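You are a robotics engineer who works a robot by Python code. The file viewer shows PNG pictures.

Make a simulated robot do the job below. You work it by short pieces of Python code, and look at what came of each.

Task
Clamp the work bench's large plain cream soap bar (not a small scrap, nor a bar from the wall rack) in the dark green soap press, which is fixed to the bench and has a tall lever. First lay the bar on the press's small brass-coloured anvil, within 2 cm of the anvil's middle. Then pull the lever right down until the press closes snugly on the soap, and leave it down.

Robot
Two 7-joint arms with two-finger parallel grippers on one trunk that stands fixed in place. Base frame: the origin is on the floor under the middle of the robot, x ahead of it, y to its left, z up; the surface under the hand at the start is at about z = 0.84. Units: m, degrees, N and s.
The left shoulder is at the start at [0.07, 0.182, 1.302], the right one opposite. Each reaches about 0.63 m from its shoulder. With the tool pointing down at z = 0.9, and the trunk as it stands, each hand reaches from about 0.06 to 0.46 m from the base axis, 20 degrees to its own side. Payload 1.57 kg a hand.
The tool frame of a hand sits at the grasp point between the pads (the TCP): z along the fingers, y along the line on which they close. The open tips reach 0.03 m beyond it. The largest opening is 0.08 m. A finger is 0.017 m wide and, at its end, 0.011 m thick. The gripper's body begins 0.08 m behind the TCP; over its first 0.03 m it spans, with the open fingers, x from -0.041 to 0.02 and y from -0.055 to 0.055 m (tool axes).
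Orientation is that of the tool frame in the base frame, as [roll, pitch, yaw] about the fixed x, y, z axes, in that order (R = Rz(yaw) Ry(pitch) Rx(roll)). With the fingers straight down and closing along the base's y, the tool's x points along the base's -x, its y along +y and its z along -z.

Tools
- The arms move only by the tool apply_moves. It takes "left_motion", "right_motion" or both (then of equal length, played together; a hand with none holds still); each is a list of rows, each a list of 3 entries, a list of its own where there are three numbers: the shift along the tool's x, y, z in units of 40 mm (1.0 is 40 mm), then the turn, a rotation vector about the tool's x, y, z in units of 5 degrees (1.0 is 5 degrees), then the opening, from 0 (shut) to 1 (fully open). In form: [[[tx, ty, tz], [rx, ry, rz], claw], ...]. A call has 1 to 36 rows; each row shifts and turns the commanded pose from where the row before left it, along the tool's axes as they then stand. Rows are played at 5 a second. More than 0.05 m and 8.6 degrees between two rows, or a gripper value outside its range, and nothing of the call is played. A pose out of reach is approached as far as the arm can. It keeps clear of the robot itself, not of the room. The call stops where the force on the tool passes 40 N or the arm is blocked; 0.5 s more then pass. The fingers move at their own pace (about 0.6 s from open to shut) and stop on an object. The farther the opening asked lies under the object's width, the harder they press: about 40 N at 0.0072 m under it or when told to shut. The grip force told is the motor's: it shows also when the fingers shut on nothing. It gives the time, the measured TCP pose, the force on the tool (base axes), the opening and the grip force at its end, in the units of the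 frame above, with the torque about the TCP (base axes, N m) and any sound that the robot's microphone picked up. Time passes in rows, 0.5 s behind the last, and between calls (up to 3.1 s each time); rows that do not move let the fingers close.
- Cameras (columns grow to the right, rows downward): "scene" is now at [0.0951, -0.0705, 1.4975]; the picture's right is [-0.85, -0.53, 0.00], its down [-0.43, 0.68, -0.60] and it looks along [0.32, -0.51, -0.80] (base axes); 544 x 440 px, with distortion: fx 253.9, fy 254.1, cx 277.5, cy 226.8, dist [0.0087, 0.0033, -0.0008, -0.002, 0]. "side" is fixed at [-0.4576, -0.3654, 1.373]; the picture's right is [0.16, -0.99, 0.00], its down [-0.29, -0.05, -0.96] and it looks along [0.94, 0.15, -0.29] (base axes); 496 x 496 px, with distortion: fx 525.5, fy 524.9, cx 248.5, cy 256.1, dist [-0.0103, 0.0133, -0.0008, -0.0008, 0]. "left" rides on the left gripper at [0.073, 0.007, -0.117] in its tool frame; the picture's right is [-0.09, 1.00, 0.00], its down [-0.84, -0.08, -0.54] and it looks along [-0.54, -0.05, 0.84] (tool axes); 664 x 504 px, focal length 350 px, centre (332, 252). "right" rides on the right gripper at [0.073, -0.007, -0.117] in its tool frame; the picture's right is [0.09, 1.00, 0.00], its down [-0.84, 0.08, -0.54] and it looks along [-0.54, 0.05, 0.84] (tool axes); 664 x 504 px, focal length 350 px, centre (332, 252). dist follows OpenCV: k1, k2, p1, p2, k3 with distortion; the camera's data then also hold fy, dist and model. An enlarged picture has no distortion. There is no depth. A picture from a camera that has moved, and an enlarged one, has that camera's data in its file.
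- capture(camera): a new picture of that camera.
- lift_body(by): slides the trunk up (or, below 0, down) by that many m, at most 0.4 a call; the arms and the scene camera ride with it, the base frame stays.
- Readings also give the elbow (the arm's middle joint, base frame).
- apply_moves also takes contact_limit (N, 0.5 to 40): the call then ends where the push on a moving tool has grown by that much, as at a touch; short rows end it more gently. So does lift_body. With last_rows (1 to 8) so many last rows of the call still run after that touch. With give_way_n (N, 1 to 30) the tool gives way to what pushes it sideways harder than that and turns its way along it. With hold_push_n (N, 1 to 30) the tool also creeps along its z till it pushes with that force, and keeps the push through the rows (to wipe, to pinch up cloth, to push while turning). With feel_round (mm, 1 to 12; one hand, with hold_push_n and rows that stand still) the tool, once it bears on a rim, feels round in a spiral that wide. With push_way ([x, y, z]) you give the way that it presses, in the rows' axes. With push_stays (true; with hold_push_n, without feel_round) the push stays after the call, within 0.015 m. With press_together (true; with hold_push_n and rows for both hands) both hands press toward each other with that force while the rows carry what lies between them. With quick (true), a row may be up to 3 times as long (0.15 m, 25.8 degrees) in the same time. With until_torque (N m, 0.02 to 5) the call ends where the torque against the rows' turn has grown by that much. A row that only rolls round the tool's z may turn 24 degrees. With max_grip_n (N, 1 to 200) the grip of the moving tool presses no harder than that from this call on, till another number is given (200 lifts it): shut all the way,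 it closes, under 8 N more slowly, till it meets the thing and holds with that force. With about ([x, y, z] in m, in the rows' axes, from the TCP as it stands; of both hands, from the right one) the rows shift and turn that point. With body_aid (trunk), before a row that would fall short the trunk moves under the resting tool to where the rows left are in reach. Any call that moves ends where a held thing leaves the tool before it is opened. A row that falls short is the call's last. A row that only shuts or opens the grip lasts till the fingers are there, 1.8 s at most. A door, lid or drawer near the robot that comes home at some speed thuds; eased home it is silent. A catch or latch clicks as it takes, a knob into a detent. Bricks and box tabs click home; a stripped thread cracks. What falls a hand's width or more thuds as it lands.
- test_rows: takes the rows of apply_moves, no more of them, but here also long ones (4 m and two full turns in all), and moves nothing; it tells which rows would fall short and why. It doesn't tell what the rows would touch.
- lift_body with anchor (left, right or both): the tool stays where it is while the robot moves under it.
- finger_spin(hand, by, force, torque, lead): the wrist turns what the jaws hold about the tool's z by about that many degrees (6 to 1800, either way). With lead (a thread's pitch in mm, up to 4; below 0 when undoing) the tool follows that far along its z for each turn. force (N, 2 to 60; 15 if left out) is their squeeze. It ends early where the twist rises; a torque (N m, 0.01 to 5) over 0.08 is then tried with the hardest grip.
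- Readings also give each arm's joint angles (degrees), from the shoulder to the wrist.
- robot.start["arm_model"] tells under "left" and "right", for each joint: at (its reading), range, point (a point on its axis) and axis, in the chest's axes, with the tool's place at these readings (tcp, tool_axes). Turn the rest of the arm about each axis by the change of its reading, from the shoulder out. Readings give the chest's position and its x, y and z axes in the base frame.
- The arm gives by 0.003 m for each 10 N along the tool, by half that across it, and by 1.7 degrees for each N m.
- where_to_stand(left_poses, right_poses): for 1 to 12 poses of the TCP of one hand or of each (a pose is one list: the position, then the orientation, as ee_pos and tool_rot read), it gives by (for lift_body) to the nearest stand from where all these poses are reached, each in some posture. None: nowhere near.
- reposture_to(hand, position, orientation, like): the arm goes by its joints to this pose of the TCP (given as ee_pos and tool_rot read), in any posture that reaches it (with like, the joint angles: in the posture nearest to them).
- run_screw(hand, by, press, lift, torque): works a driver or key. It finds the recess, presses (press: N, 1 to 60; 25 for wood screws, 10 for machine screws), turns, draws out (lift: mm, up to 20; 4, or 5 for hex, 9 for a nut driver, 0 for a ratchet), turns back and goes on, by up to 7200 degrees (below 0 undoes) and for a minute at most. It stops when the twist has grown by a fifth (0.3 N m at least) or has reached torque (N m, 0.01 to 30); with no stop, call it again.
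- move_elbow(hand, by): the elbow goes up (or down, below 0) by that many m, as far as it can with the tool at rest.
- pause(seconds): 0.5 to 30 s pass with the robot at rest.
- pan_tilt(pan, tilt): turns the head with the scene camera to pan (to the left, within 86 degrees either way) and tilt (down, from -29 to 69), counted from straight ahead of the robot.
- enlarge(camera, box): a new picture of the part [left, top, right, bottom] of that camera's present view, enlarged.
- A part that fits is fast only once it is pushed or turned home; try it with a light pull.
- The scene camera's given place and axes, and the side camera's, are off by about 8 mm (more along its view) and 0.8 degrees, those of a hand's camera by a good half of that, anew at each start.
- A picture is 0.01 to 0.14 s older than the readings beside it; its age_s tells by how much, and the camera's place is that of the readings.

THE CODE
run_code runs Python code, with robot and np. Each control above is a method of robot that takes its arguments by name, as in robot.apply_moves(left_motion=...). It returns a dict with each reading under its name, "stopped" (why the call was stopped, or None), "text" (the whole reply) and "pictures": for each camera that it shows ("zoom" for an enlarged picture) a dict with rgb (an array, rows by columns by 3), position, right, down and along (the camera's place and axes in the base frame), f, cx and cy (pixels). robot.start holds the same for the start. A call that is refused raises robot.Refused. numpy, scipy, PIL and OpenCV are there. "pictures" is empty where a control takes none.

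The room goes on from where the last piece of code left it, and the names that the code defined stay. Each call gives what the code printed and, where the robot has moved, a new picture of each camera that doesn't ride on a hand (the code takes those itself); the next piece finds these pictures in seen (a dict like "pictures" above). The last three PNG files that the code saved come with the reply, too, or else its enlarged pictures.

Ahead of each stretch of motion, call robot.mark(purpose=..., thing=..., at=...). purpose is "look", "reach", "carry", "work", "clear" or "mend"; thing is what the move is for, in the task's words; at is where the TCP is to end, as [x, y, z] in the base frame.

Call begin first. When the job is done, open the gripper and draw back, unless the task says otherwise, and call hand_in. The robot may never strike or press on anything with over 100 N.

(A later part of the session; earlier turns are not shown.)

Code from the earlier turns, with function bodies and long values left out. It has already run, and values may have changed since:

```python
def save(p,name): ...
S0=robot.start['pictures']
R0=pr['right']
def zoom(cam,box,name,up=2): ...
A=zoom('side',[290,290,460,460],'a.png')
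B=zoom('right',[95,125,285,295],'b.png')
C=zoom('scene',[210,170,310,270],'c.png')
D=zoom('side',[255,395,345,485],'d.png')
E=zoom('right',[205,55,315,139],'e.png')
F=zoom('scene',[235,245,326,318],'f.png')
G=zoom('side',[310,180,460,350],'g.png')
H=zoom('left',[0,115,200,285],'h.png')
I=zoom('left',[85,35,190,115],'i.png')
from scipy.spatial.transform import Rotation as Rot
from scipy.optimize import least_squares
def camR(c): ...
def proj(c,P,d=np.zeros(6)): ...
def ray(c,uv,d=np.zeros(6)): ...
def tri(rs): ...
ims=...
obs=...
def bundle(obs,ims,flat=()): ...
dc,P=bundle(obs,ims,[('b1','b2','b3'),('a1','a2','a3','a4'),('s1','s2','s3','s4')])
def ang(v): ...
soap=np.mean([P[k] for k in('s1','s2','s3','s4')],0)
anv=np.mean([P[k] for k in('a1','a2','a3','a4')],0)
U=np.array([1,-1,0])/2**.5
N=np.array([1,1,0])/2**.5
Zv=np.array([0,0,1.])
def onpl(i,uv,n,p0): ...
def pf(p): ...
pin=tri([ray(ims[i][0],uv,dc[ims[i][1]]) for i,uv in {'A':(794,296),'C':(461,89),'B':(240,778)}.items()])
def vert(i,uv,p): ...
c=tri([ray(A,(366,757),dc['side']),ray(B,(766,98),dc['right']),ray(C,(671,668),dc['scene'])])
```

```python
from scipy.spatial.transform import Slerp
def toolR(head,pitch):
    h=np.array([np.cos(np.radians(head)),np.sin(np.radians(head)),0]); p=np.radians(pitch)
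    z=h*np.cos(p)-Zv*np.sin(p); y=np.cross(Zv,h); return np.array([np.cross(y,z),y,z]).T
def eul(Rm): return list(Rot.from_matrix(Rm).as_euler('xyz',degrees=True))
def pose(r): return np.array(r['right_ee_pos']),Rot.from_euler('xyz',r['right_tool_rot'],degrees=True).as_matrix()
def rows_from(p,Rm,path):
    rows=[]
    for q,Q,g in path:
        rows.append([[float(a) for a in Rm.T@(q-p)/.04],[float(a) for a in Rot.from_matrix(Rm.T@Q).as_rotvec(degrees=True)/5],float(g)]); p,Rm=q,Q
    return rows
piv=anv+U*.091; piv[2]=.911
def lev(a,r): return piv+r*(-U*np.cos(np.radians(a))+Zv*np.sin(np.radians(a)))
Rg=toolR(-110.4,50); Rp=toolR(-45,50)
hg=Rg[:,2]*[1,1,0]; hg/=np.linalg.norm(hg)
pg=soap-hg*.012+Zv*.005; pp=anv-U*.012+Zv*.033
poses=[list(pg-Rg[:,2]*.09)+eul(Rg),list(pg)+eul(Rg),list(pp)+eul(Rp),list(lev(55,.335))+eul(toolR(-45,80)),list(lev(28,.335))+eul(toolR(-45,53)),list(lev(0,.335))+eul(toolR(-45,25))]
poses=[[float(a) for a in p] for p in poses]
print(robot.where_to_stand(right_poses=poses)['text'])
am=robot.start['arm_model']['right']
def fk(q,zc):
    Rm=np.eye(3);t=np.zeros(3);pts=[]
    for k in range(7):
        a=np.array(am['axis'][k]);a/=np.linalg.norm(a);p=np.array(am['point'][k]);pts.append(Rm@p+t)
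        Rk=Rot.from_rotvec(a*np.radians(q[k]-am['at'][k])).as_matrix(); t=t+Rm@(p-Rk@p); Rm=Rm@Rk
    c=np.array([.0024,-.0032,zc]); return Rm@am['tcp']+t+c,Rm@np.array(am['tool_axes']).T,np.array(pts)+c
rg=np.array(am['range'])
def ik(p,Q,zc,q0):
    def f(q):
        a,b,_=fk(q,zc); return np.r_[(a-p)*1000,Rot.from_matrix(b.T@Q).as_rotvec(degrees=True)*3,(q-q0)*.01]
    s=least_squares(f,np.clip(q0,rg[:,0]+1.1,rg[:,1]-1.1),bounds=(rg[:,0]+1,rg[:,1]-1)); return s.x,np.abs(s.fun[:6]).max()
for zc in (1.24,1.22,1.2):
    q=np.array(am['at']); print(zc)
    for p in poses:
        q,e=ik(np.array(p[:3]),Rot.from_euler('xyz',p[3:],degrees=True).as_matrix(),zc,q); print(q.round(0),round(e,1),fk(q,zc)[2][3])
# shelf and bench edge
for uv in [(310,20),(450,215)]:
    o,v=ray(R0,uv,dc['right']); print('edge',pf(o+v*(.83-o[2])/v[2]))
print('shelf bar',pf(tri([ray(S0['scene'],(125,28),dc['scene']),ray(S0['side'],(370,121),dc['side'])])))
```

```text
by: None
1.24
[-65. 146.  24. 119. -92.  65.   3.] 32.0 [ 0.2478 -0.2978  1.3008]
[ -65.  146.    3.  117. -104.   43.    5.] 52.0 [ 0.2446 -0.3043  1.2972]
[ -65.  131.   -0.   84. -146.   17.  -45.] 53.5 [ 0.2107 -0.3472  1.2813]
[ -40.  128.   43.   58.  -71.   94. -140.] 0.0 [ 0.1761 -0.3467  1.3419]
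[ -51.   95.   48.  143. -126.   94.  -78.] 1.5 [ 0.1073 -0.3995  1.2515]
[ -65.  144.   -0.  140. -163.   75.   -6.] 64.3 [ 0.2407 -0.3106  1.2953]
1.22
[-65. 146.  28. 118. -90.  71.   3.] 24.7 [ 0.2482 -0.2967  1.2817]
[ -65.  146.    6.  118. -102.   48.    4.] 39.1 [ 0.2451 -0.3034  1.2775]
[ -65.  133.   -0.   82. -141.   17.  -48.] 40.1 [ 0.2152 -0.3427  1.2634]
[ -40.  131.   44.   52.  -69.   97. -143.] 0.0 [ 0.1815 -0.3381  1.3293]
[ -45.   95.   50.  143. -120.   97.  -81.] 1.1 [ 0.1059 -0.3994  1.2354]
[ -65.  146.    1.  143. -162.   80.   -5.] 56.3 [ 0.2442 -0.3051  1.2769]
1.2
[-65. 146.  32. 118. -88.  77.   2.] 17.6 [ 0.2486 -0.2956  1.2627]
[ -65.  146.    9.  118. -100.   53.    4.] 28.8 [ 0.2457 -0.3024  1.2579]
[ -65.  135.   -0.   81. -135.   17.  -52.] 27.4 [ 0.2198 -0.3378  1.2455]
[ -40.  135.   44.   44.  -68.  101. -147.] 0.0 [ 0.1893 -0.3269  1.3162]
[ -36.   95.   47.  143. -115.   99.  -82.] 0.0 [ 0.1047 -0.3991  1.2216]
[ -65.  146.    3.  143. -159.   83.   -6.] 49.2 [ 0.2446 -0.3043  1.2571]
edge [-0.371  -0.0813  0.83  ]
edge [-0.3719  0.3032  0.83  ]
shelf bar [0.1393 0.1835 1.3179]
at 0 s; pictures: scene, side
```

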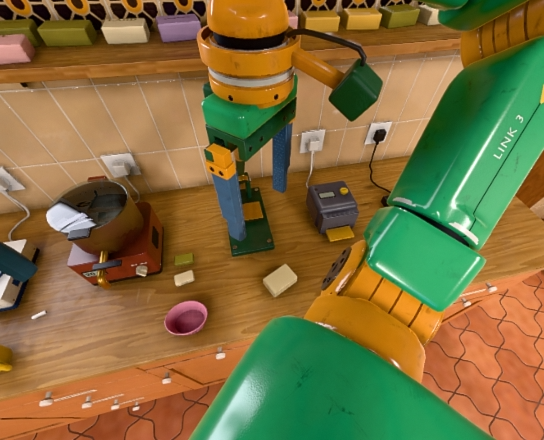

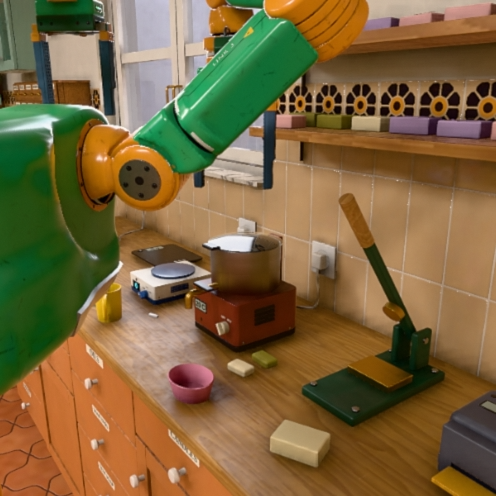

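```python
for p in poses: print(np.round(p,3),robot.where_to_stand(right_poses=[p])['text'])
print(robot.where_to_stand(right_poses=poses[:3])['text'],robot.where_to_stand(right_poses=poses[:4])['text'])
rng=np.random.default_rng(0)
def sols(p,Q,zc,n=25):
    out=[]
    for _ in range(n):
        q,e=ik(p,Q,zc,rng.uniform(rg[:,0],rg[:,1]))
        if e<.5: out.append(q)
    return sorted(out,key=lambda q:q[1])
for p in poses:
    print(np.round(p,3))
    ss=sols(np.array(p[:3]),Rot.from_euler('xyz',p[3:],degrees=True).as_matrix(),1.22,16)
    for q in ss: print('   ',q.round(0),fk(q,1.22)[2][3])
```

```text
[  0.275  -0.274   0.93  180.     40.     69.6  ] by: 0.0
[  0.255  -0.328   0.861 180.     40.     69.6  ] by: -0.1
[  0.459  -0.468   0.894 180.     40.    135.   ] by: -0.2
[  0.396  -0.405   1.185 180.     10.    135.   ] by: 0.0
[  0.322  -0.332   1.068 180.     37.    135.   ] by: 0.0
[  0.295  -0.304   0.911 180.     65.    135.   ] by: 0.0
by: -0.2 by: None
[  0.275  -0.274   0.93  180.     40.     69.6  ]
    [  12.  -22.    9.  107.  111.  112. -103.] [ 0.135  -0.1049  1.0255]
    [  12.  -22.    9.  107.  -69. -112.   77.] [ 0.1351 -0.1049  1.0255]
    [  12.  -20.    7.  107.  113.  114. -102.] [ 0.1345 -0.113   1.0223]
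    [  69.   43.  -97.  107. -113.  114.   -2.] [ 0.2317 -0.317   1.1544]
[  0.255  -0.328   0.861 180.     40.     69.6  ]
    [  3.  -7.  11. 100. 131. 104. -91.] [ 0.1042 -0.1606  1.0044]
    [  87.   35. -146.  100. -105.   74.    3.] [ 0.2545 -0.2998  1.1925]
    [  28.   47.  -60.  100. -148.  114.  -25.] [ 0.1566 -0.3295  1.0808]
    [  57.   50. -100.  100.   53. -100.  171.] [ 0.1994 -0.3373  1.1314]
[  0.459  -0.468   0.894 180.     40.    135.   ]
    [ 69.   2. 105.  60. 129.  33. 140.] [ 0.2712 -0.211   1.1357]
    [ 88.  15. 146.  60. 125.  11.  99.] [ 0.2771 -0.2527  1.1942]
    [ 88.  15. 146.  60. 125.  11.  99.] [ 0.2771 -0.2527  1.1942]
    [ 27.  32.   4.  60.   6. -57.  32.] [ 0.1743 -0.3002  1.0661]
    [  88.   50. -146.   60. -124.   26.  -79.] [ 0.2211 -0.3413  1.1965]
    [  85.   52. -138.   60.   54.  -28.   97.] [ 0.215 -0.346  1.191]
    [ 40.  54. -52.  60.  32. -49.  64.] [ 0.173  -0.3506  1.1218]
    [  80.   54. -128.   60.   52.  -32.   92.] [ 0.2076 -0.3508  1.1833]
    [ 41.  55. -53.  60.  32. -48.  64.] [ 0.1733 -0.3511  1.1228]
    [  76.   56. -118.   60. -130.   34.  -92.] [ 0.2016 -0.3538  1.1763]
    [ 45.  56. -62.  60.  35. -47.  68.] [ 0.1763 -0.3539  1.1313]
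    [  69.   58. -105.   60.   46.  -37.   83.] [ 0.1945 -0.3563  1.1664]
    [ 55.  58. -80.  60.  40. -43.  74.] [ 0.1828 -0.3569  1.1464]
[  0.396  -0.405   1.185 180.     10.    135.   ]
    [116.   5.  82.  52.  75. 100. 164.] [ 0.2628 -0.224   1.3179]
    [130.   6. 110.  52.  46.  87. 171.] [ 0.2409 -0.2284  1.351 ]
    [105.   9.  59.  52.  99. 112. 163.] [ 0.2729 -0.2353  1.2876]
    [ 104.   10.   56.   52.  -78. -114.  -16.] [ 0.2734 -0.238   1.2837]
    [ 140.   14.  137.   52. -163.  -80.    3.] [ 0.2157 -0.2497  1.3709]
    [ 143.   46. -146.   52.  -62.   94. -144.] [ 0.1801 -0.3328  1.3378]
    [ 138.   51. -130.   52.  106. -100.   38.] [ 0.1831 -0.3409  1.3235]
    [ 124.   54.  -98.   52.   86. -110.   39.] [ 0.193  -0.3479  1.2984]
    [ 117.   54.  -84.   52.   78. -114.   38.] [ 0.1988 -0.348   1.2881]
    [ 117.   54.  -84.   52.   78. -114.   38.] [ 0.1988 -0.348   1.2881]
    [-36. 134.  34.  52. 118. -94.  36.] [ 0.1803 -0.3326  1.3379]
    [-33. 138.  20.  52. 129. -89.  33.] [ 0.18   -0.3226  1.3499]
    [ -31.  146.    2.   52.  -34.   83. -154.] [ 0.1835 -0.3045  1.3643]
[  0.322  -0.332   1.068 180.     37.    135.   ]
[  0.295  -0.304   0.911 180.     65.    135.   ]
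    [ -35.  -22.   10.  124.  121.   31. -126.] [-0.028  -0.1054  1.0401]
    [-33.  19. -16. 124. 122.  69. -96.] [-0.024  -0.2481  1.0329]
    [ -5.  50. -58. 124. 139. 101. -70.] [ 0.0691 -0.3388  1.0652]
    [   4.   53.  -68.  124.  -37. -105.  115.] [ 0.0886 -0.3449  1.0726]
    [  17.   55.  -84.  124.  -30. -110.  123.] [ 0.1158 -0.349   1.0835]
at 0 s; pictures: scene, side
```

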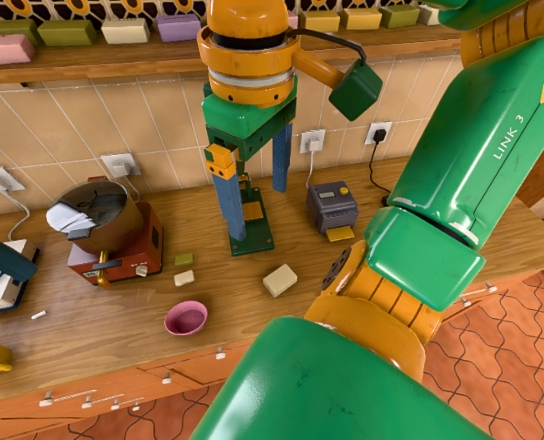

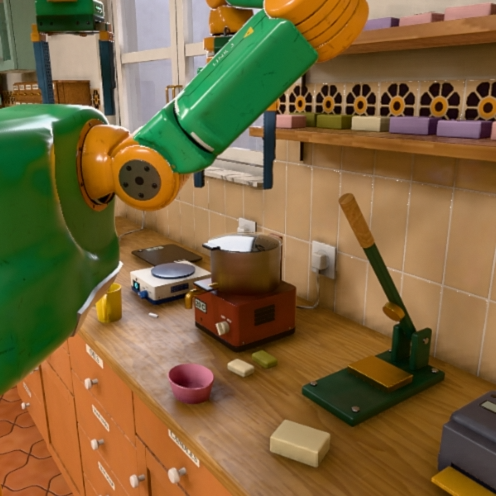

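```python
def axes_at(q):
    Rm=np.eye(3);ax=[]
    for k in range(7):
        a=np.array(am['axis'][k]);a/=np.linalg.norm(a);ax.append(Rm@a); Rm=Rm@Rot.from_rotvec(a*np.radians(q[k]-am['at'][k])).as_matrix()
    return np.array(ax)
print(axes_at(np.zeros(7))); t0,T0,pts0=fk(np.zeros(7),0); print(t0,T0,pts0)
```

```text
[[ 0.     -1.      0.0015]
 [-1.      0.     -0.0014]
 [ 0.0014 -0.0015 -1.    ]
 [-0.     -1.      0.0016]
 [ 0.0015 -0.0015 -1.    ]
 [-0.0001 -1.      0.0016]
 [ 0.0015 -0.0015 -1.    ]]
[ 0.0714 -0.1843 -0.6298] [[-1.      0.0003  0.0015]
 [ 0.0003  1.     -0.0015]
 [-0.0015 -0.0015 -1.    ]] [[ 0.0705 -0.131   0.0001]
 [ 0.0705 -0.1833  0.0002]
 [ 0.0707 -0.1834 -0.0652]
 [ 0.0932 -0.1837 -0.2182]
 [ 0.071  -0.1838 -0.2828]
 [ 0.0712 -0.184  -0.4198]
 [ 0.0712 -0.1841 -0.4748]]
at 0 s; pictures: none, as the robot has not moved
```

```python
import warnings; warnings.filterwarnings('ignore')
def Ry(a): return Rot.from_euler('y',a,degrees=True).as_matrix()
e0=np.array([.0224,0,-.2184]); w0=np.array([-.0224,0,-.2016])
q4s=np.linspace(13,170,600); ds=np.array([np.linalg.norm(e0+Ry(-a)@w0) for a in q4s])
phis=np.arange(-180,180,3.)
wrap=lambda a:(a+180)%360-180
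def aik(p,Q,zc,flip=True):
    S=np.array([.0705,-.1833,zc]); W=p-Q[:,2]*.21-S; d=np.linalg.norm(W)
    if d>ds[0]: return None
    q4=np.interp(-d,-ds,q4s); w=e0+Ry(-q4)@w0; w/=np.linalg.norm(w); n=W/d
    a=e0-w*(e0@w); a/=np.linalg.norm(a); F0=np.array([w,a,np.cross(w,a)]).T
    b=Zv-n*n[2]; b/=np.linalg.norm(b); F1=np.array([n,b,np.cross(n,b)]).T
    Rs=Rot.from_rotvec(np.outer(phis,n),degrees=True)*Rot.from_matrix(F1@F0.T)
    s=-Rs.as_euler('YXZ',degrees=True)
    if flip: s=np.c_[wrap(s[:,0]+180),wrap(180-s[:,1]),wrap(s[:,2]+180)]
    Rw=(Rs*Rot.from_euler('y',-q4,degrees=True)).inv()*Rot.from_matrix(Q@np.diag([-1,1,-1]))
    t=Rw.as_euler('ZYZ',degrees=True); t=np.c_[wrap(-t[:,0]+180),t[:,1],wrap(-t[:,2]+180)]
    q=np.c_[s,np.full(len(phis),q4),t]; m=np.minimum(q-rg[:,0],rg[:,1]-q).min(1)
    return q,m,Rs.apply(e0)+S
def best(p,Q,zc,flip=True):
    o=aik(p,Q,zc,flip)
    if o is None: return -99,None,None
    k=o[1].argmax(); return o[1][k],o[0][k],o[2][k]
p0,Q0=pose(robot.start); print(best(p0,Q0,1.302))
for zc in (1.2,1.15,1.12,1.1,1.07,1.05,1.0):
    print(zc,[round(best(np.array(p[:3]),Rot.from_euler('xyz',p[3:],degrees=True).as_matrix(),zc)[0]) for p in poses[:3]])
    for r in (.29,.32):
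      for pa,pb in [(80,25),(70,30),(60,40),(60,50),(60,60),(50,50)]:
        print('    ',r,pa,pb,[round(best(lev(a,r),toolR(-45,pb+(pa-pb)*a/55),zc)[0]) for a in (55,45,35,25,15,5,-2)])
```

```text
(np.float64(16.423106639670152), array([  12.8628,  129.5115,   22.5736,  117.845 ,  -37.8084,   98.5769, -144.3321]), array([ 0.0583, -0.3463,  1.4485]))
1.2 [-7, -14, -13]
     0.29 80 25 [13, 30, 26, 7, 1, -1, 3]
     0.29 70 30 [24, 33, 21, 5, 1, -3, 1]
     0.29 60 40 [30, 35, 18, 6, 2, 3, -4]
     0.29 60 50 [30, 35, 22, 11, 6, 8, 0]
     0.29 60 60 [30, 34, 26, 16, 11, 13, 10]
     0.29 50 50 [35, 28, 15, 7, 4, 8, 0]
     0.32 80 25 [13, 28, 20, -1, -7, 2, 6]
     0.32 70 30 [22, 30, 15, -2, -7, 1, 4]
     0.32 60 40 [28, 31, 12, -1, -6, -2, 0]
     0.32 60 50 [28, 31, 16, 3, -2, 1, -4]
     0.32 60 60 [28, 31, 20, 8, 3, 5, 7]
     0.32 50 50 [31, 24, 9, -1, -4, 1, -4]
1.15 [0, -3, 1]
     0.29 80 25 [-99, 24, 31, 8, -4, -1, 0]
     0.29 70 30 [16, 28, 26, 7, -4, -2, -2]
     0.29 60 40 [24, 30, 23, 7, -1, -1, 4]
     0.29 60 50 [24, 29, 27, 13, 4, 2, 6]
     0.29 60 60 [24, 28, 31, 19, 11, 9, 11]
     0.29 50 50 [29, 32, 20, 8, 2, 2, 6]
     0.32 80 25 [-99, 22, 27, 2, -12, -7, 5]
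     0.32 70 30 [14, 24, 21, 0, -11, -8, 1]
     0.32 60 40 [21, 27, 18, 1, -9, -8, -2]
     0.32 60 50 [21, 26, 22, 6, -4, -5, -1]
     0.32 60 60 [21, 25, 27, 12, 3, 0, 3]
     0.32 50 50 [26, 28, 15, 2, -6, -6, -1]
1.12 [4, 2, 9]
     0.29 80 25 [-99, 20, 28, 11, -5, -6, -1]
     0.29 70 30 [9, 24, 29, 9, -4, -6, -1]
     0.29 60 40 [19, 26, 27, 10, -1, -4, -1]
     0.29 60 50 [19, 25, 29, 16, 5, 1, 2]
     0.29 60 60 [19, 25, 28, 22, 12, 8, 9]
     0.29 50 50 [26, 28, 24, 11, 3, 0, 2]
     0.32 80 25 [-99, 18, 26, 6, -12, -12, -1]
     0.32 70 30 [7, 21, 27, 4, -12, -13, -4]
     0.32 60 40 [17, 24, 24, 5, -8, -12, -7]
     0.32 60 50 [17, 23, 27, 10, -2, -7, -5]
     0.32 60 60 [17, 22, 26, 16, 5, 0, 1]
     0.32 50 50 [23, 26, 20, 6, -5, -8, -5]
1.1 [6, 7, 14]
     0.29 80 25 [-99, 17, 26, 14, -5, -9, -2]
     0.29 70 30 [-99, 21, 27, 12, -4, -8, -3]
     0.29 60 40 [16, 23, 27, 13, 0, -6, -4]
     0.29 60 50 [16, 23, 27, 18, 6, 0, 0]
     0.29 60 60 [16, 22, 26, 25, 14, 8, 8]
     0.29 50 50 [23, 26, 27, 14, 4, 0, 1]
     0.32 80 25 [-99, 14, 24, 9, -11, -15, -6]
     0.32 70 30 [-99, 18, 25, 7, -11, -15, -8]
     0.32 60 40 [13, 21, 25, 8, -7, -13, -10]
     0.32 60 50 [13, 20, 25, 13, 0, -8, -7]
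     0.32 60 60 [13, 20, 24, 20, 7, 0, 0]
     0.32 50 50 [20, 23, 24, 9, -3, -8, -7]
1.07 [6, 12, 19]
     0.29 80 25 [-99, 12, 22, 18, -3, -12, -7]
     0.29 70 30 [-99, 16, 24, 16, -2, -10, -8]
     0.29 60 40 [10, 20, 25, 17, 2, -6, -7]
     0.29 60 50 [10, 19, 24, 23, 10, 1, -1]
     0.29 60 60 [10, 18, 22, 27, 17, 10, 8]
     0.29 50 50 [19, 23, 25, 18, 7, 0, -1]
     0.32 80 25 [-99, 9, 20, 14, -9, -18, -12]
     0.32 70 30 [-99, 14, 21, 12, -8, -17, -14]
     0.32 60 40 [5, 17, 22, 13, -4, -13, -14]
     0.32 60 50 [5, 16, 21, 19, 3, -7, -9]
     0.32 60 60 [5, 15, 20, 24, 11, 2, -1]
     0.32 50 50 [15, 19, 23, 14, 1, -7, -8]
1.05 [6, 14, 22]
     0.29 80 25 [-99, 7, 20, 22, 0, -12, -10]
     0.29 70 30 [-99, 14, 22, 20, 0, -11, -11]
     0.29 60 40 [-99, 17, 23, 21, 5, -5, -8]
     0.29 60 50 [-99, 16, 22, 26, 12, 2, -1]
     0.29 60 60 [-99, 15, 20, 25, 20, 11, 8]
     0.29 50 50 [15, 20, 23, 22, 9, 1, -1]
     0.32 80 25 [-99, 5, 18, 18, -6, -19, -16]
     0.32 70 30 [-99, 10, 19, 16, -5, -18, -17]
     0.32 60 40 [-99, 14, 20, 17, -1, -13, -15]
     0.32 60 50 [-99, 13, 19, 23, 7, -5, -9]
     0.32 60 60 [-99, 12, 18, 22, 14, 4, 0]
     0.32 50 50 [12, 17, 21, 18, 4, -6, -8]
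1.0 [3, 14, 26]
     0.29 80 25 [-99, -99, 14, 22, 7, -11, -15]
     0.29 70 30 [-99, 1, 16, 22, 8, -8, -13]
     0.29 60 40 [-99, 9, 17, 22, 13, -1, -7]
     0.29 60 50 [-99, 7, 16, 21, 21, 8, 2]
     0.29 60 60 [-99, 5, 14, 19, 24, 18, 13]
     0.29 50 50 [-5, 13, 18, 22, 18, 7, 3]
     0.32 80 25 [-99, -99, 11, 19, 3, -17, -21]
     0.32 70 30 [-99, -3, 12, 19, 4, -14, -20]
     0.32 60 40 [-99, 5, 13, 19, 9, -7, -14]
     0.32 60 50 [-99, 4, 12, 17, 17, 2, -5]
     0.32 60 60 [-99, 2, 11, 16, 22, 11, 5]
     0.32 50 50 [-99, 10, 14, 19, 14, 1, -5]
at 0 s; pictures: none, as the robot has not moved
```

```python
def levpose(a,r,dl,psi):
    L=toolR(-45,a); return lev(a,r),Rot.from_rotvec(L[:,2]*psi,degrees=True).as_matrix()@toolR(-45,a+dl)
out=[]
for zc in (1.08,1.1,1.15,1.2):
  for r in (.285,.305,.325):
    for dl in range(10,100,10):
      for psi in range(-90,91,15):
        if (.364-r)*np.cos(np.radians(dl))>.062: continue
        ms=[]
        for a in (55,-2,10,25,40):
            ms.append(best(*levpose(a,r,dl,psi),zc)[0])
            if ms[-1]<-3: break
        else:
            p,Q=levpose(-2,r,dl,psi)
            out.append((round(min(ms)),zc,r,dl,psi,np.round(ms),round((p+Q@[.073,0,-.117])[2],3),pf(p-Q[:,2]*.21)))
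out.sort(key=lambda o:-o[0])
for o in out[:30]: print(o)
print()
for o in [o for o in out if o[1]<1.12][:20]: print(o)
```

```text
(25, 1.08, 0.285, 70, 90, array([33., 43., 33., 25., 40.]), np.float64(0.897), array([-0.2656, -0.1973,  0.8985]))
(24, 1.1, 0.285, 70, 90, array([37., 41., 37., 24., 39.]), np.float64(0.897), array([-0.2656, -0.1973,  0.8985]))
(24, 1.1, 0.305, 80, 90, array([27., 37., 39., 24., 40.]), np.float64(0.897), array([-0.2503, -0.2068,  0.8991]))
(22, 1.08, 0.325, 80, 90, array([27., 39., 31., 22., 39.]), np.float64(0.896), array([-0.2702, -0.2068,  0.8984]))
(22, 1.15, 0.305, 60, 75, array([27., 37., 22., 22., 40.]), np.float64(0.913), array([-0.3204, -0.1757,  0.9437]))
(21, 1.08, 0.305, 70, 90, array([35., 42., 29., 21., 38.]), np.float64(0.897), array([-0.2856, -0.1973,  0.8978]))
(21, 1.1, 0.305, 70, 90, array([38., 40., 32., 21., 36.]), np.float64(0.897), array([-0.2856, -0.1973,  0.8978]))
(21, 1.1, 0.325, 80, 90, array([31., 37., 36., 21., 37.]), np.float64(0.896), array([-0.2702, -0.2068,  0.8984]))
(20, 1.08, 0.285, 60, 90, array([39., 36., 23., 20., 39.]), np.float64(0.897), array([-0.2988, -0.1819,  0.8974]))
(20, 1.08, 0.305, 80, 90, array([20., 41., 35., 25., 42.]), np.float64(0.897), array([-0.2503, -0.2068,  0.8991]))
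(20, 1.1, 0.285, 60, 90, array([42., 41., 26., 20., 36.]), np.float64(0.897), array([-0.2988, -0.1819,  0.8974]))
(19, 1.15, 0.285, 60, 75, array([19., 41., 28., 26., 42.]), np.float64(0.914), array([-0.3004, -0.1757,  0.9444]))
(17, 1.1, 0.325, 70, 90, array([39., 38., 26., 17., 34.]), np.float64(0.896), array([-0.3056, -0.1973,  0.8972]))
(17, 1.15, 0.325, 60, 75, array([28., 33., 17., 17., 38.]), np.float64(0.912), array([-0.3404, -0.1757,  0.943 ]))
(16, 1.08, 0.305, 60, 90, array([38., 32., 17., 16., 38.]), np.float64(0.896), array([-0.3188, -0.1819,  0.8967]))
(16, 1.08, 0.325, 70, 90, array([35., 37., 23., 16., 37.]), np.float64(0.896), array([-0.3056, -0.1973,  0.8972]))
(16, 1.1, 0.305, 60, 90, array([42., 37., 20., 16., 35.]), np.float64(0.896), array([-0.3188, -0.1819,  0.8967]))
(15, 1.2, 0.305, 60, 75, array([37., 15., 32., 28., 37.]), np.float64(0.913), array([-0.3204, -0.1757,  0.9437]))
(15, 1.2, 0.325, 60, 75, array([38., 15., 26., 22., 34.]), np.float64(0.912), array([-0.3404, -0.1757,  0.943 ]))
(14, 1.1, 0.285, 50, 90, array([43., 32., 15., 14., 36.]), np.float64(0.896), array([-0.3287, -0.1609,  0.8963]))
(14, 1.15, 0.285, 50, 90, array([49., 14., 24., 16., 31.]), np.float64(0.896), array([-0.3287, -0.1609,  0.8963]))
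(14, 1.15, 0.305, 60, 90, array([48., 14., 30., 22., 30.]), np.float64(0.896), array([-0.3188, -0.1819,  0.8967]))
(14, 1.2, 0.305, 50, 60, array([26., 14., 14., 16., 43.]), np.float64(0.917), array([-0.3515, -0.1393,  0.976 ]))
(14, 1.2, 0.325, 70, 75, array([23., 14., 37., 27., 38.]), np.float64(0.918), array([-0.3074, -0.1906,  0.9482]))
(13, 1.15, 0.285, 60, 90, array([49., 13., 35., 27., 33.]), np.float64(0.897), array([-0.2988, -0.1819,  0.8974]))
(13, 1.15, 0.325, 60, 90, array([47., 13., 25., 16., 27.]), np.float64(0.895), array([-0.3387, -0.1819,  0.896 ]))
(13, 1.15, 0.325, 70, 90, array([45., 13., 36., 24., 30.]), np.float64(0.896), array([-0.3056, -0.1973,  0.8972]))
(13, 1.2, 0.285, 50, 75, array([44., 13., 27., 22., 37.]), np.float64(0.908), array([-0.3302, -0.1554,  0.938 ]))
(13, 1.2, 0.305, 50, 90, array([50., 13., 22., 16., 27.]), np.float64(0.896), array([-0.3487, -0.1609,  0.8956]))
(12, 1.2, 0.305, 50, 75, array([43., 12., 22., 16., 34.]), np.float64(0.907), array([-0.3502, -0.1554,  0.9373]))

(25, 1.08, 0.285, 70, 90, array([33., 43., 33., 25., 40.]), np.float64(0.897), array([-0.2656, -0.1973,  0.8985]))
(24, 1.1, 0.285, 70, 90, array([37., 41., 37., 24., 39.]), np.float64(0.897), array([-0.2656, -0.1973,  0.8985]))
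(24, 1.1, 0.305, 80, 90, array([27., 37., 39., 24., 40.]), np.float64(0.897), array([-0.2503, -0.2068,  0.8991]))
(22, 1.08, 0.325, 80, 90, array([27., 39., 31., 22., 39.]), np.float64(0.896), array([-0.2702, -0.2068,  0.8984]))
(21, 1.08, 0.305, 70, 90, array([35., 42., 29., 21., 38.]), np.float64(0.897), array([-0.2856, -0.1973,  0.8978]))
(21, 1.1, 0.305, 70, 90, array([38., 40., 32., 21., 36.]), np.float64(0.897), array([-0.2856, -0.1973,  0.8978]))
(21, 1.1, 0.325, 80, 90, array([31., 37., 36., 21., 37.]), np.float64(0.896), array([-0.2702, -0.2068,  0.8984]))
(20, 1.08, 0.285, 60, 90, array([39., 36., 23., 20., 39.]), np.float64(0.897), array([-0.2988, -0.1819,  0.8974]))
(20, 1.08, 0.305, 80, 90, array([20., 41., 35., 25., 42.]), np.float64(0.897), array([-0.2503, -0.2068,  0.8991]))
(20, 1.1, 0.285, 60, 90, array([42., 41., 26., 20., 36.]), np.float64(0.897), array([-0.2988, -0.1819,  0.8974]))
(17, 1.1, 0.325, 70, 90, array([39., 38., 26., 17., 34.]), np.float64(0.896), array([-0.3056, -0.1973,  0.8972]))
(16, 1.08, 0.305, 60, 90, array([38., 32., 17., 16., 38.]), np.float64(0.896), array([-0.3188, -0.1819,  0.8967]))
(16, 1.08, 0.325, 70, 90, array([35., 37., 23., 16., 37.]), np.float64(0.896), array([-0.3056, -0.1973,  0.8972]))
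(16, 1.1, 0.305, 60, 90, array([42., 37., 20., 16., 35.]), np.float64(0.896), array([-0.3188, -0.1819,  0.8967]))
(14, 1.1, 0.285, 50, 90, array([43., 32., 15., 14., 36.]), np.float64(0.896), array([-0.3287, -0.1609,  0.8963]))
(11, 1.08, 0.285, 50, 90, array([40., 27., 11., 14., 38.]), np.float64(0.896), array([-0.3287, -0.1609,  0.8963]))
(11, 1.08, 0.325, 60, 90, array([37., 28., 12., 11., 37.]), np.float64(0.895), array([-0.3387, -0.1819,  0.896 ]))
(11, 1.1, 0.325, 60, 90, array([41., 33., 15., 11., 34.]), np.float64(0.895), array([-0.3387, -0.1819,  0.896 ]))
(10, 1.1, 0.285, 50, 75, array([19., 21., 10., 19., 45.]), np.float64(0.908), array([-0.3302, -0.1554,  0.938 ]))
(8, 1.1, 0.305, 50, 90, array([41., 29.,  9.,  8., 33.]), np.float64(0.896), array([-0.3487, -0.1609,  0.8956]))
at 0 s; pictures: none, as the robot has not moved
```

```python
for zc in (1.10,1.115,1.13):
  print('zc',zc)
  for pit in (45,50,55):
    Ra=toolR(-110.4,pit);Rb=toolR(-45,pit)
    print('  soap',pit,[round(best(p,Q,zc)[0]) for p,Q in[(pg+Zv*.09,Ra),(pg-Ra[:,2]*.07,Ra),(pg+Zv*.04,Ra),(pg,Ra),(pp,Rb)]],best(pg,Ra,zc)[1].round(0))
  for r in (.29,.31):
    for dl in (40,50,60):
      print('  ',r,dl,{psi:round(min(best(*levpose(a,r,dl,psi),zc)[0] for a in (55,40,30,20,10,4,-1))) for psi in (55,60,65,70,75,80)})
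```

```text
zc 1.1
  soap 45 [12, 1, 9, 2, 14] [-63. 145.  26. 119. -89.  84.   1.]
  soap 50 [14, 7, 13, 7, 14] [-59. 140.  26. 121. -91.  82.  -2.]
  soap 55 [18, 11, 18, 11, 13] [-55. 134.  24. 124. -93.  80.  -5.]
   0.29 40 {55: -99, 60: -99, 65: -99, 70: -2, 75: -1, 80: 0}
   0.29 50 {55: -99, 60: -99, 65: -99, 70: -99, 75: 9, 80: 10}
   0.29 60 {55: -99, 60: -99, 65: -99, 70: -99, 75: -99, 80: 17}
   0.31 40 {55: -99, 60: -99, 65: -99, 70: -7, 75: -6, 80: -5}
   0.31 50 {55: -99, 60: -99, 65: -99, 70: -99, 75: 3, 80: 5}
   0.31 60 {55: -99, 60: -99, 65: -99, 70: -99, 75: -99, 80: 15}
zc 1.115
  soap 45 [12, 0, 7, -1, 11] [-66. 148.  24. 117. -90.  80.   2.]
  soap 50 [16, 4, 11, 4, 10] [-62. 142.  24. 120. -92.  78.  -0.]
  soap 55 [17, 10, 15, 8, 9] [-57. 139.  21. 122. -93.  74.  -3.]
   0.29 40 {55: -99, 60: -99, 65: -1, 70: 0, 75: 1, 80: 1}
   0.29 50 {55: -99, 60: -99, 65: -99, 70: -99, 75: 10, 80: 11}
   0.29 60 {55: -99, 60: -99, 65: -99, 70: -99, 75: -99, 80: 20}
   0.31 40 {55: -99, 60: -99, 65: -7, 70: -5, 75: -4, 80: -4}
   0.31 50 {55: -99, 60: -99, 65: -99, 70: -99, 75: 5, 80: 6}
   0.31 60 {55: -99, 60: -99, 65: -99, 70: -99, 75: -99, 80: 16}
zc 1.13
  soap 45 [11, -2, 4, -3, 7] [-69. 150.  23. 114. -90.  77.   3.]
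  soap 50 [16, 2, 8, 1, 7] [-65. 145.  22. 118. -93.  75.   1.]
  soap 55 [17, 9, 13, 6, 6] [-60. 141.  19. 120. -94.  70.  -1.]
   0.29 40 {55: -99, 60: -99, 65: 1, 70: 2, 75: 2, 80: -8}
   0.29 50 {55: -99, 60: -99, 65: -99, 70: 11, 75: 12, 80: 12}
   0.29 60 {55: -99, 60: -99, 65: -99, 70: -99, 75: -99, 80: 23}
   0.31 40 {55: -99, 60: -6, 65: -5, 70: -3, 75: -4, 80: -4}
   0.31 50 {55: -99, 60: -99, 65: -99, 70: 5, 75: 7, 80: 7}
   0.31 60 {55: -99, 60: -99, 65: -99, 70: -99, 75: 17, 80: 18}
at 0 s; pictures: none, as the robot has not moved
```

```python
PIT=53
Rg=toolR(-110.4,PIT); Rp=toolR(-45,PIT)
pg=soap-hg*.011+Zv*.005; pp=anv-U*.011+Zv*.033
fl=lambda v:[float(round(a,4)) for a in v]
robot.mark(purpose='reach',thing='large plain cream soap bar',at=fl(pg))
r=robot.lift_body(by=-0.19); print(r['text'])
def ease(n,k=.25):
    t=(np.arange(n)+.5)/n; v=np.minimum(1,np.minimum(t,1-t)/k+.15); return np.cumsum(v)/v.sum()
def bez(ps,s):
    ps=[np.array(p,float) for p in ps]
    while len(ps)>1: ps=[a+(b-a)*s for a,b in zip(ps,ps[1:])]
    return ps[0]
def seg(ps,Ra,Rb,n,g0,g1=None,r0=0,r1=1):
    g1=g0 if g1 is None else g1; sl=Slerp([0,1],Rot.from_matrix([Ra,Rb]))
    return [(bez(ps,s),sl(np.clip((s-r0)/(r1-r0),0,1)).as_matrix(),g0+(g1-g0)*min(s,1)) for s in ease(n)]
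p,Q=pose(r)
pre=pg+Zv*.075-hg*.012
path1=seg([p,pre+Zv*.06-hg*.02,pre],Q,Rg,20,1)
print([round(best(a,b,r['chest position'][2])[0]) for a,b,_ in path1])
tp=path1+[(pg,Rg,1),(pg+Zv*.05,Rg,1),(pp-U*.08+Zv*.025,Rp,1),(pp,Rp,1)]
print(robot.test_rows(right_motion=rows_from(p,Q,tp))['text'])
```

```text
clock: 2.9
left_ee_pos: [0.2785, -0.0064, 1.1847]
left_tool_rot: [-179.9, 0.0, -180.0]
left_force: [0.9, 0.5, 0.5]
left_wrist_torque: [-0.03, -0.02, 0.03]
left_finger_gap: 0.08
left_gripper_force: 0.0
left_joint angles: [148.2, -3.5, -99.1, 52.0, -34.3, 114.5, -116.5]
left_elbow: [0.1895, 0.1483, 1.2943]
right_ee_pos: [0.2252, -0.2398, 1.0961]
right_tool_rot: [179.9, -0.2, 180.0]
right_force: [-0.3, -0.6, -0.4]
right_wrist_torque: [0.02, -0.05, -0.01]
right_finger_gap: 0.0798
right_gripper_force: 0.0
right_joint angles: [12.5, 129.2, 23.9, 118.4, -37.6, 98.6, -143.1]
right_elbow: [0.0587, -0.3453, 1.258]
trunk travel left (down, up): [-0.75, 0.19]
chest position: [0.0013, -0.0013, 1.1129]
chest axes: [[1.0, 0.0, -0.0013], [0.0, 1.0, 0.0014], [0.0013, -0.0014, 1.0]]
head pan, tilt: [-57.8, 52.8]
[17, 18, 19, 19, 16, 14, 11, 10, 8, 7, 7, 7, 8, 9, 11, 13, 15, 17, 17, 16]
every row is in reach
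at 3 s; pictures: scene, side
```

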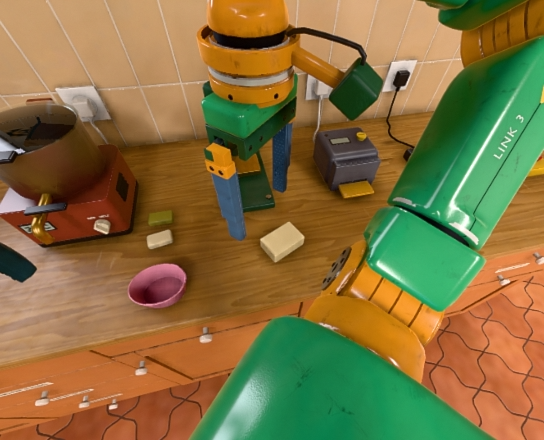

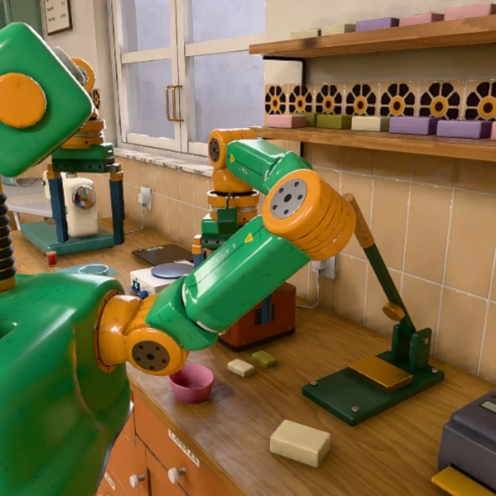

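```python
J=zoom('right',[60,0,330,205],'j.png')
r=robot.apply_moves(right_motion=rows_from(p,Q,path1))
def show(r):
    print(r['stopped']); print('\n'.join(l for l in r['text'].split('\n') if not l.startswith('left')))
show(r)
K=zoom('right',[0,0,664,504],'k.png')
```

```text
j.png (1328, 1008) 1722.2 1338.1 1239.7
None
clock: 7.3
right_ee_pos: [0.2612, -0.3178, 0.9361]
right_tool_rot: [179.8, 36.9, 69.5]
right_force: [0.7, -0.5, 0.6]
right_wrist_torque: [0.04, -0.01, 0.0]
right_finger_gap: 0.0798
right_gripper_force: 0.1
right_joint angles: [-43.5, 134.6, 29.5, 125.6, -81.8, 91.1, -8.9]
right_elbow: [0.1946, -0.3316, 1.2164]
right joints allow a turn about the tool's z of: [180.0, -160.0]
trunk travel left (down, up): [-0.75, 0.19]
chest position: [0.0027, -0.0018, 1.112]
chest axes: [[1.0, 0.0, -0.0019], [0.0, 1.0, 0.0015], [0.0019, -0.0015, 1.0]]
head pan, tilt: [-57.8, 52.8]
k.png (1328, 1008) 700.4 664.5 504.5
at 7 s; pictures: scene, side, j.png, k.png
```

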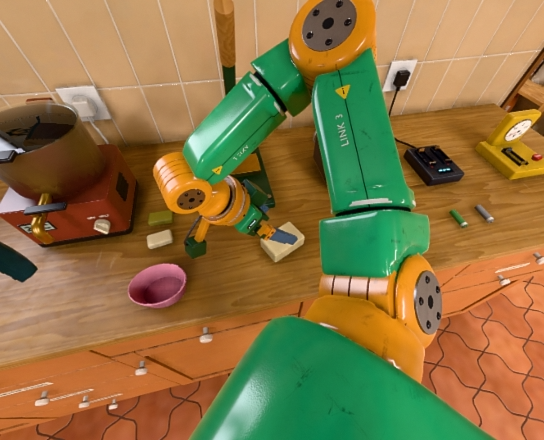

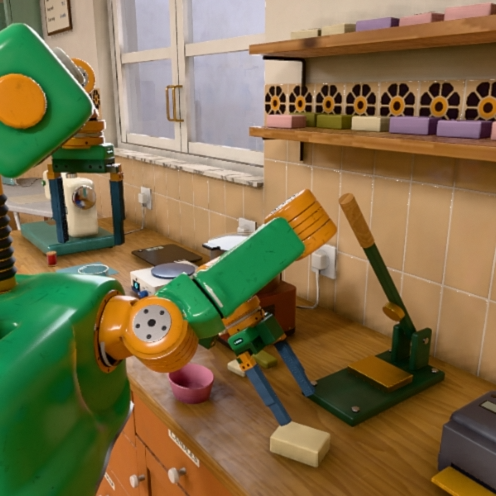

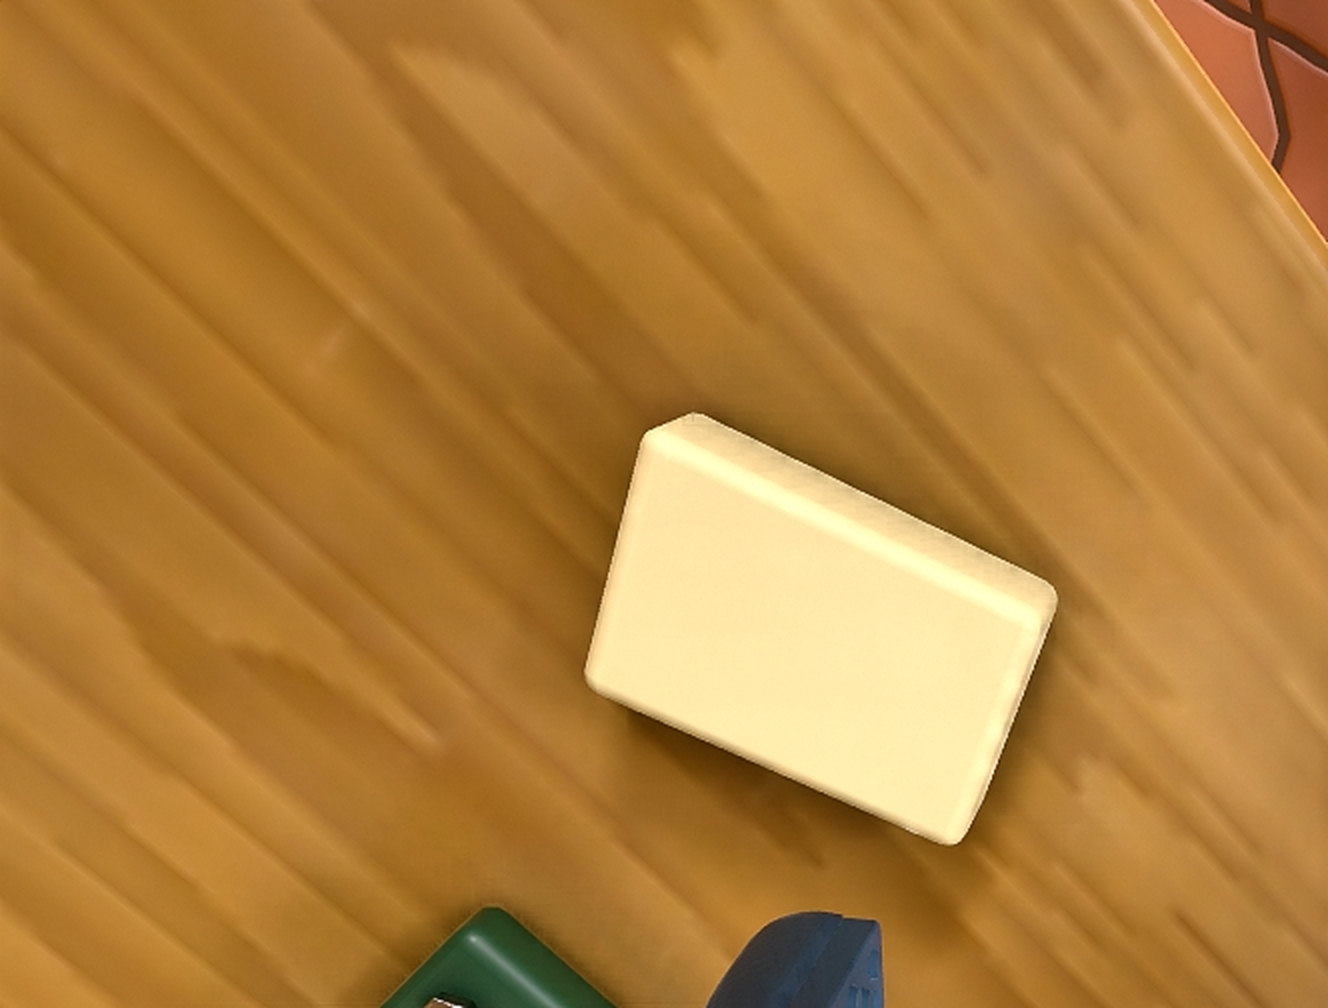

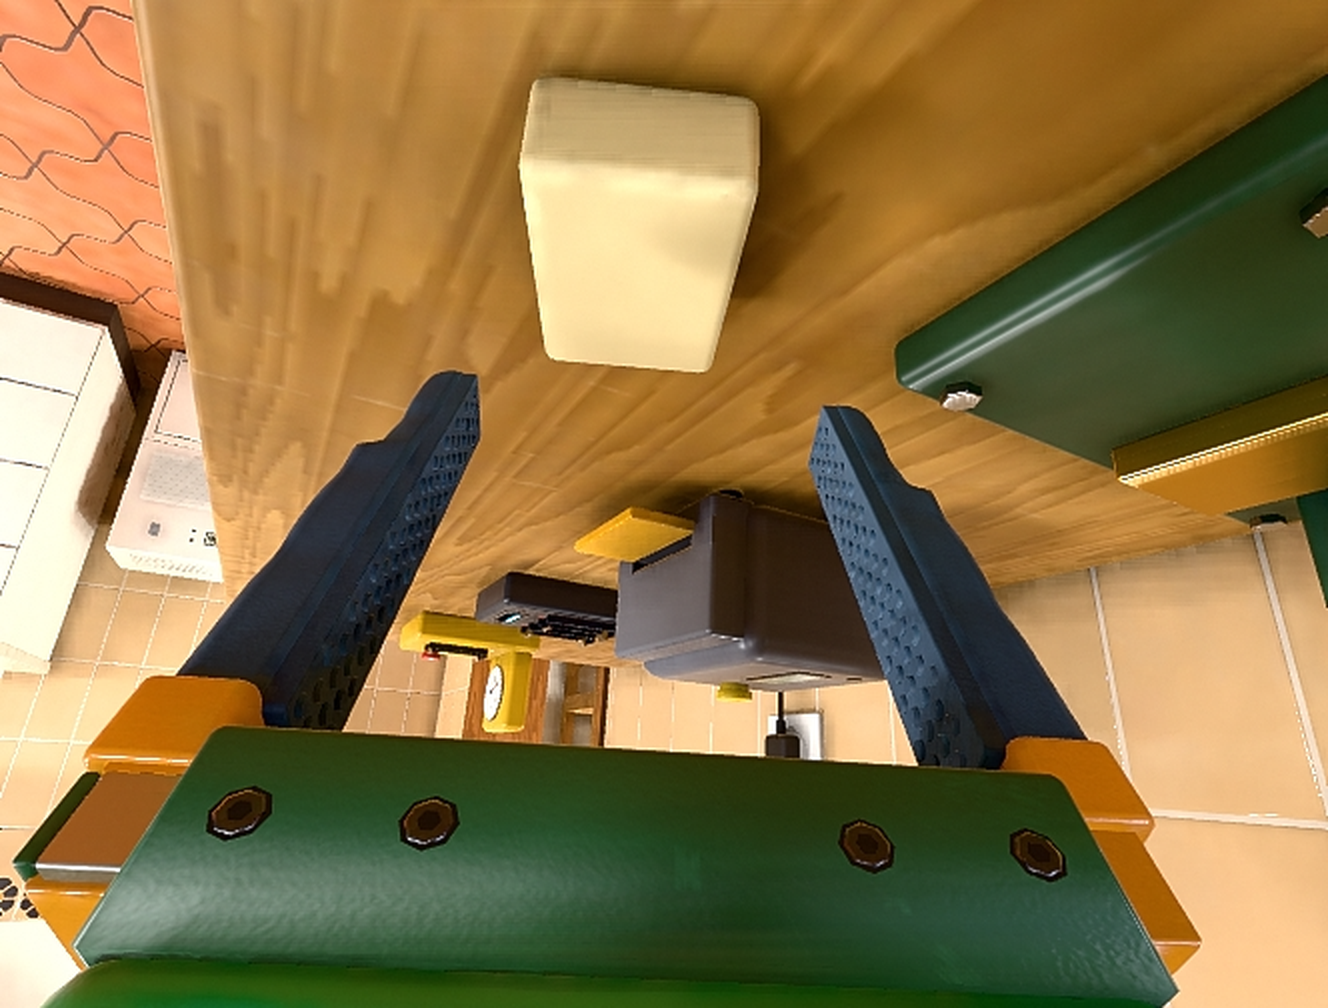

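```python
def proj(c,P,d=np.zeros(6)):
    R0_=camR(c); Rm=R0_@Rot.from_rotvec(d[3:]).as_matrix()
    q=(np.asarray(P)-c['position']-R0_@d[:3])@Rm
    return np.stack([c['cx']+c['f']*q[...,0]/q[...,2],c['cy']+c['f']*q[...,1]/q[...,2]],-1)
def ray(c,uv,d=np.zeros(6)):
    R0_=camR(c); Rm=R0_@Rot.from_rotvec(d[3:]).as_matrix()
    v=Rm@np.array([(uv[0]-c['cx'])/c['f'],(uv[1]-c['cy'])/c['f'],1]); return c['position']+R0_@d[:3],v/np.linalg.norm(v)
ims['J']=(J,'right'); ims['K']=(K,'right')
for n,uv in {'s2':(517,160),'s3':(758,181),'s1':(545,361),'s4':(710,375),'b1':(961,399),'a1':(1119,481)}.items(): obs[n]['K']=uv
for n,uv in {'s1':(646,430),'s2':(1047,616),'s3':(958,851),'s4':(581,687)}.items(): obs[n]['J']=uv
FL=[('b1','b2','b3'),('a1','a2','a3','a4'),('s1','s2','s3','s4')]
dc,P=bundle(obs,ims,FL)
soap=np.mean([P[k] for k in('s1','s2','s3','s4')],0); anv=np.mean([P[k] for k in('a1','a2','a3','a4')],0); print(soap,anv)
for a,b in [('s1','s2'),('s4','s3'),('s1','s4'),('s2','s3'),('b1','b3')]:
    v=P[b]-P[a]; print(a,b,np.linalg.norm(v),ang(v))
print('bottom',vert('D',(686,806),P['s1']),vert('K',(535,73),P['s2']),vert('K',(760,95),P['s3']))
p,Q=pose(r)
for y in(-.04,.04): print(proj(K,np.array([p+Q@[x,y,.03] for x in(.0085,-.0085)]),dc['right']))
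```

```text
cost 30.887712503407755
left [-0.0032 -0.0009 -0.0015] [ 0.0714 -0.3874  0.0213]
right [ 0.0011  0.0005 -0.0019] [0.3871 0.3955 0.137 ]
scene [-0.0022 -0.0017  0.008 ] [-0.1625  0.8419 -0.0508]
side [ 0.0034 -0.0004  0.0037] [-0.2903  0.0988  0.3109]
b1 [ 0.3363 -0.4255  0.8595] [ 0.3388 -0.422   0.8624]
b2 [ 0.41   -0.3523  0.8597] [ 0.4164 -0.3494  0.859 ]
b3 [ 0.4909 -0.5808  0.8597] [ 0.4981 -0.5786  0.8604]
a1 [ 0.3985 -0.4835  0.8703] [ 0.4011 -0.4804  0.8726]
a2 [ 0.4678 -0.414   0.8702] [ 0.473  -0.4082  0.8702]
a3 [ 0.4463 -0.5318  0.8702] [ 0.4533 -0.53    0.8701]
a4 [ 0.5164 -0.4622  0.8701] [ 0.522  -0.4569  0.8701]
s1 [ 0.2072 -0.3652  0.8647] [ 0.2102 -0.3629  0.8667]
s2 [ 0.2344 -0.2918  0.8641] [ 0.2373 -0.2898  0.8655]
s3 [ 0.2834 -0.3097  0.8639] [ 0.2861 -0.3081  0.8659]
s4 [ 0.2562 -0.3838  0.8645] [ 0.2586 -0.3812  0.8668]
[ 0.2453 -0.3376  0.8643] [ 0.4572 -0.4729  0.8702]
s1 s2 0.07829603629974198 69.66413296870608
s4 s3 0.07893691914608267 69.81341015554456
s1 s4 0.05242203023734569 -20.82766788872676
s2 s3 0.05221514304117214 -20.127362968792713
b1 b3 0.219136301188704 -45.12573483796893
bottom [ 0.2072 -0.3657  0.8366] [ 0.2352 -0.2923  0.8378] [ 0.2838 -0.3098  0.838 ]
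[[482.0817 394.5943]
 [485.414  460.2008]]
[[829.019  422.8037]
 [813.985  485.2072]]
at 7 s; pictures: none, as the robot has not moved
```

```python
sc=np.array([.2462,-.3372,.865])
pg=sc-hg*.011+Zv*.006
p,Q=pose(r)
path=seg([p,pg+Zv*.03,pg],Q,Rg,7,1)+[(pg,Rg,0)]
r=robot.apply_moves(right_motion=rows_from(p,Q,path),max_grip_n=25); show(r)
L=zoom('right',[0,0,664,504],'l.png')
```

```text
None
clock: 10.7
right_ee_pos: [0.2497, -0.3265, 0.8704]
right_tool_rot: [180.0, 36.9, 69.5]
right_force: [-0.4, 0.5, 0.9]
right_wrist_torque: [0.06, 0.05, -0.01]
right_finger_gap: 0.0534
right_gripper_force: 24.5
right_joint angles: [-57.1, 135.6, 25.0, 124.7, -93.1, 81.4, -1.3]
right_elbow: [0.2155, -0.3262, 1.1803]
right joints allow a turn about the tool's z of: [170.0, -170.0]
trunk travel left (down, up): [-0.75, 0.19]
chest position: [0.0025, -0.0017, 1.112]
chest axes: [[1.0, -0.0001, -0.0018], [0.0001, 1.0, 0.0014], [0.0018, -0.0014, 1.0]]
head pan, tilt: [-57.8, 52.8]
l.png (1328, 1008) 700.4 664.5 504.5
at 11 s; pictures: scene, side, l.png
```

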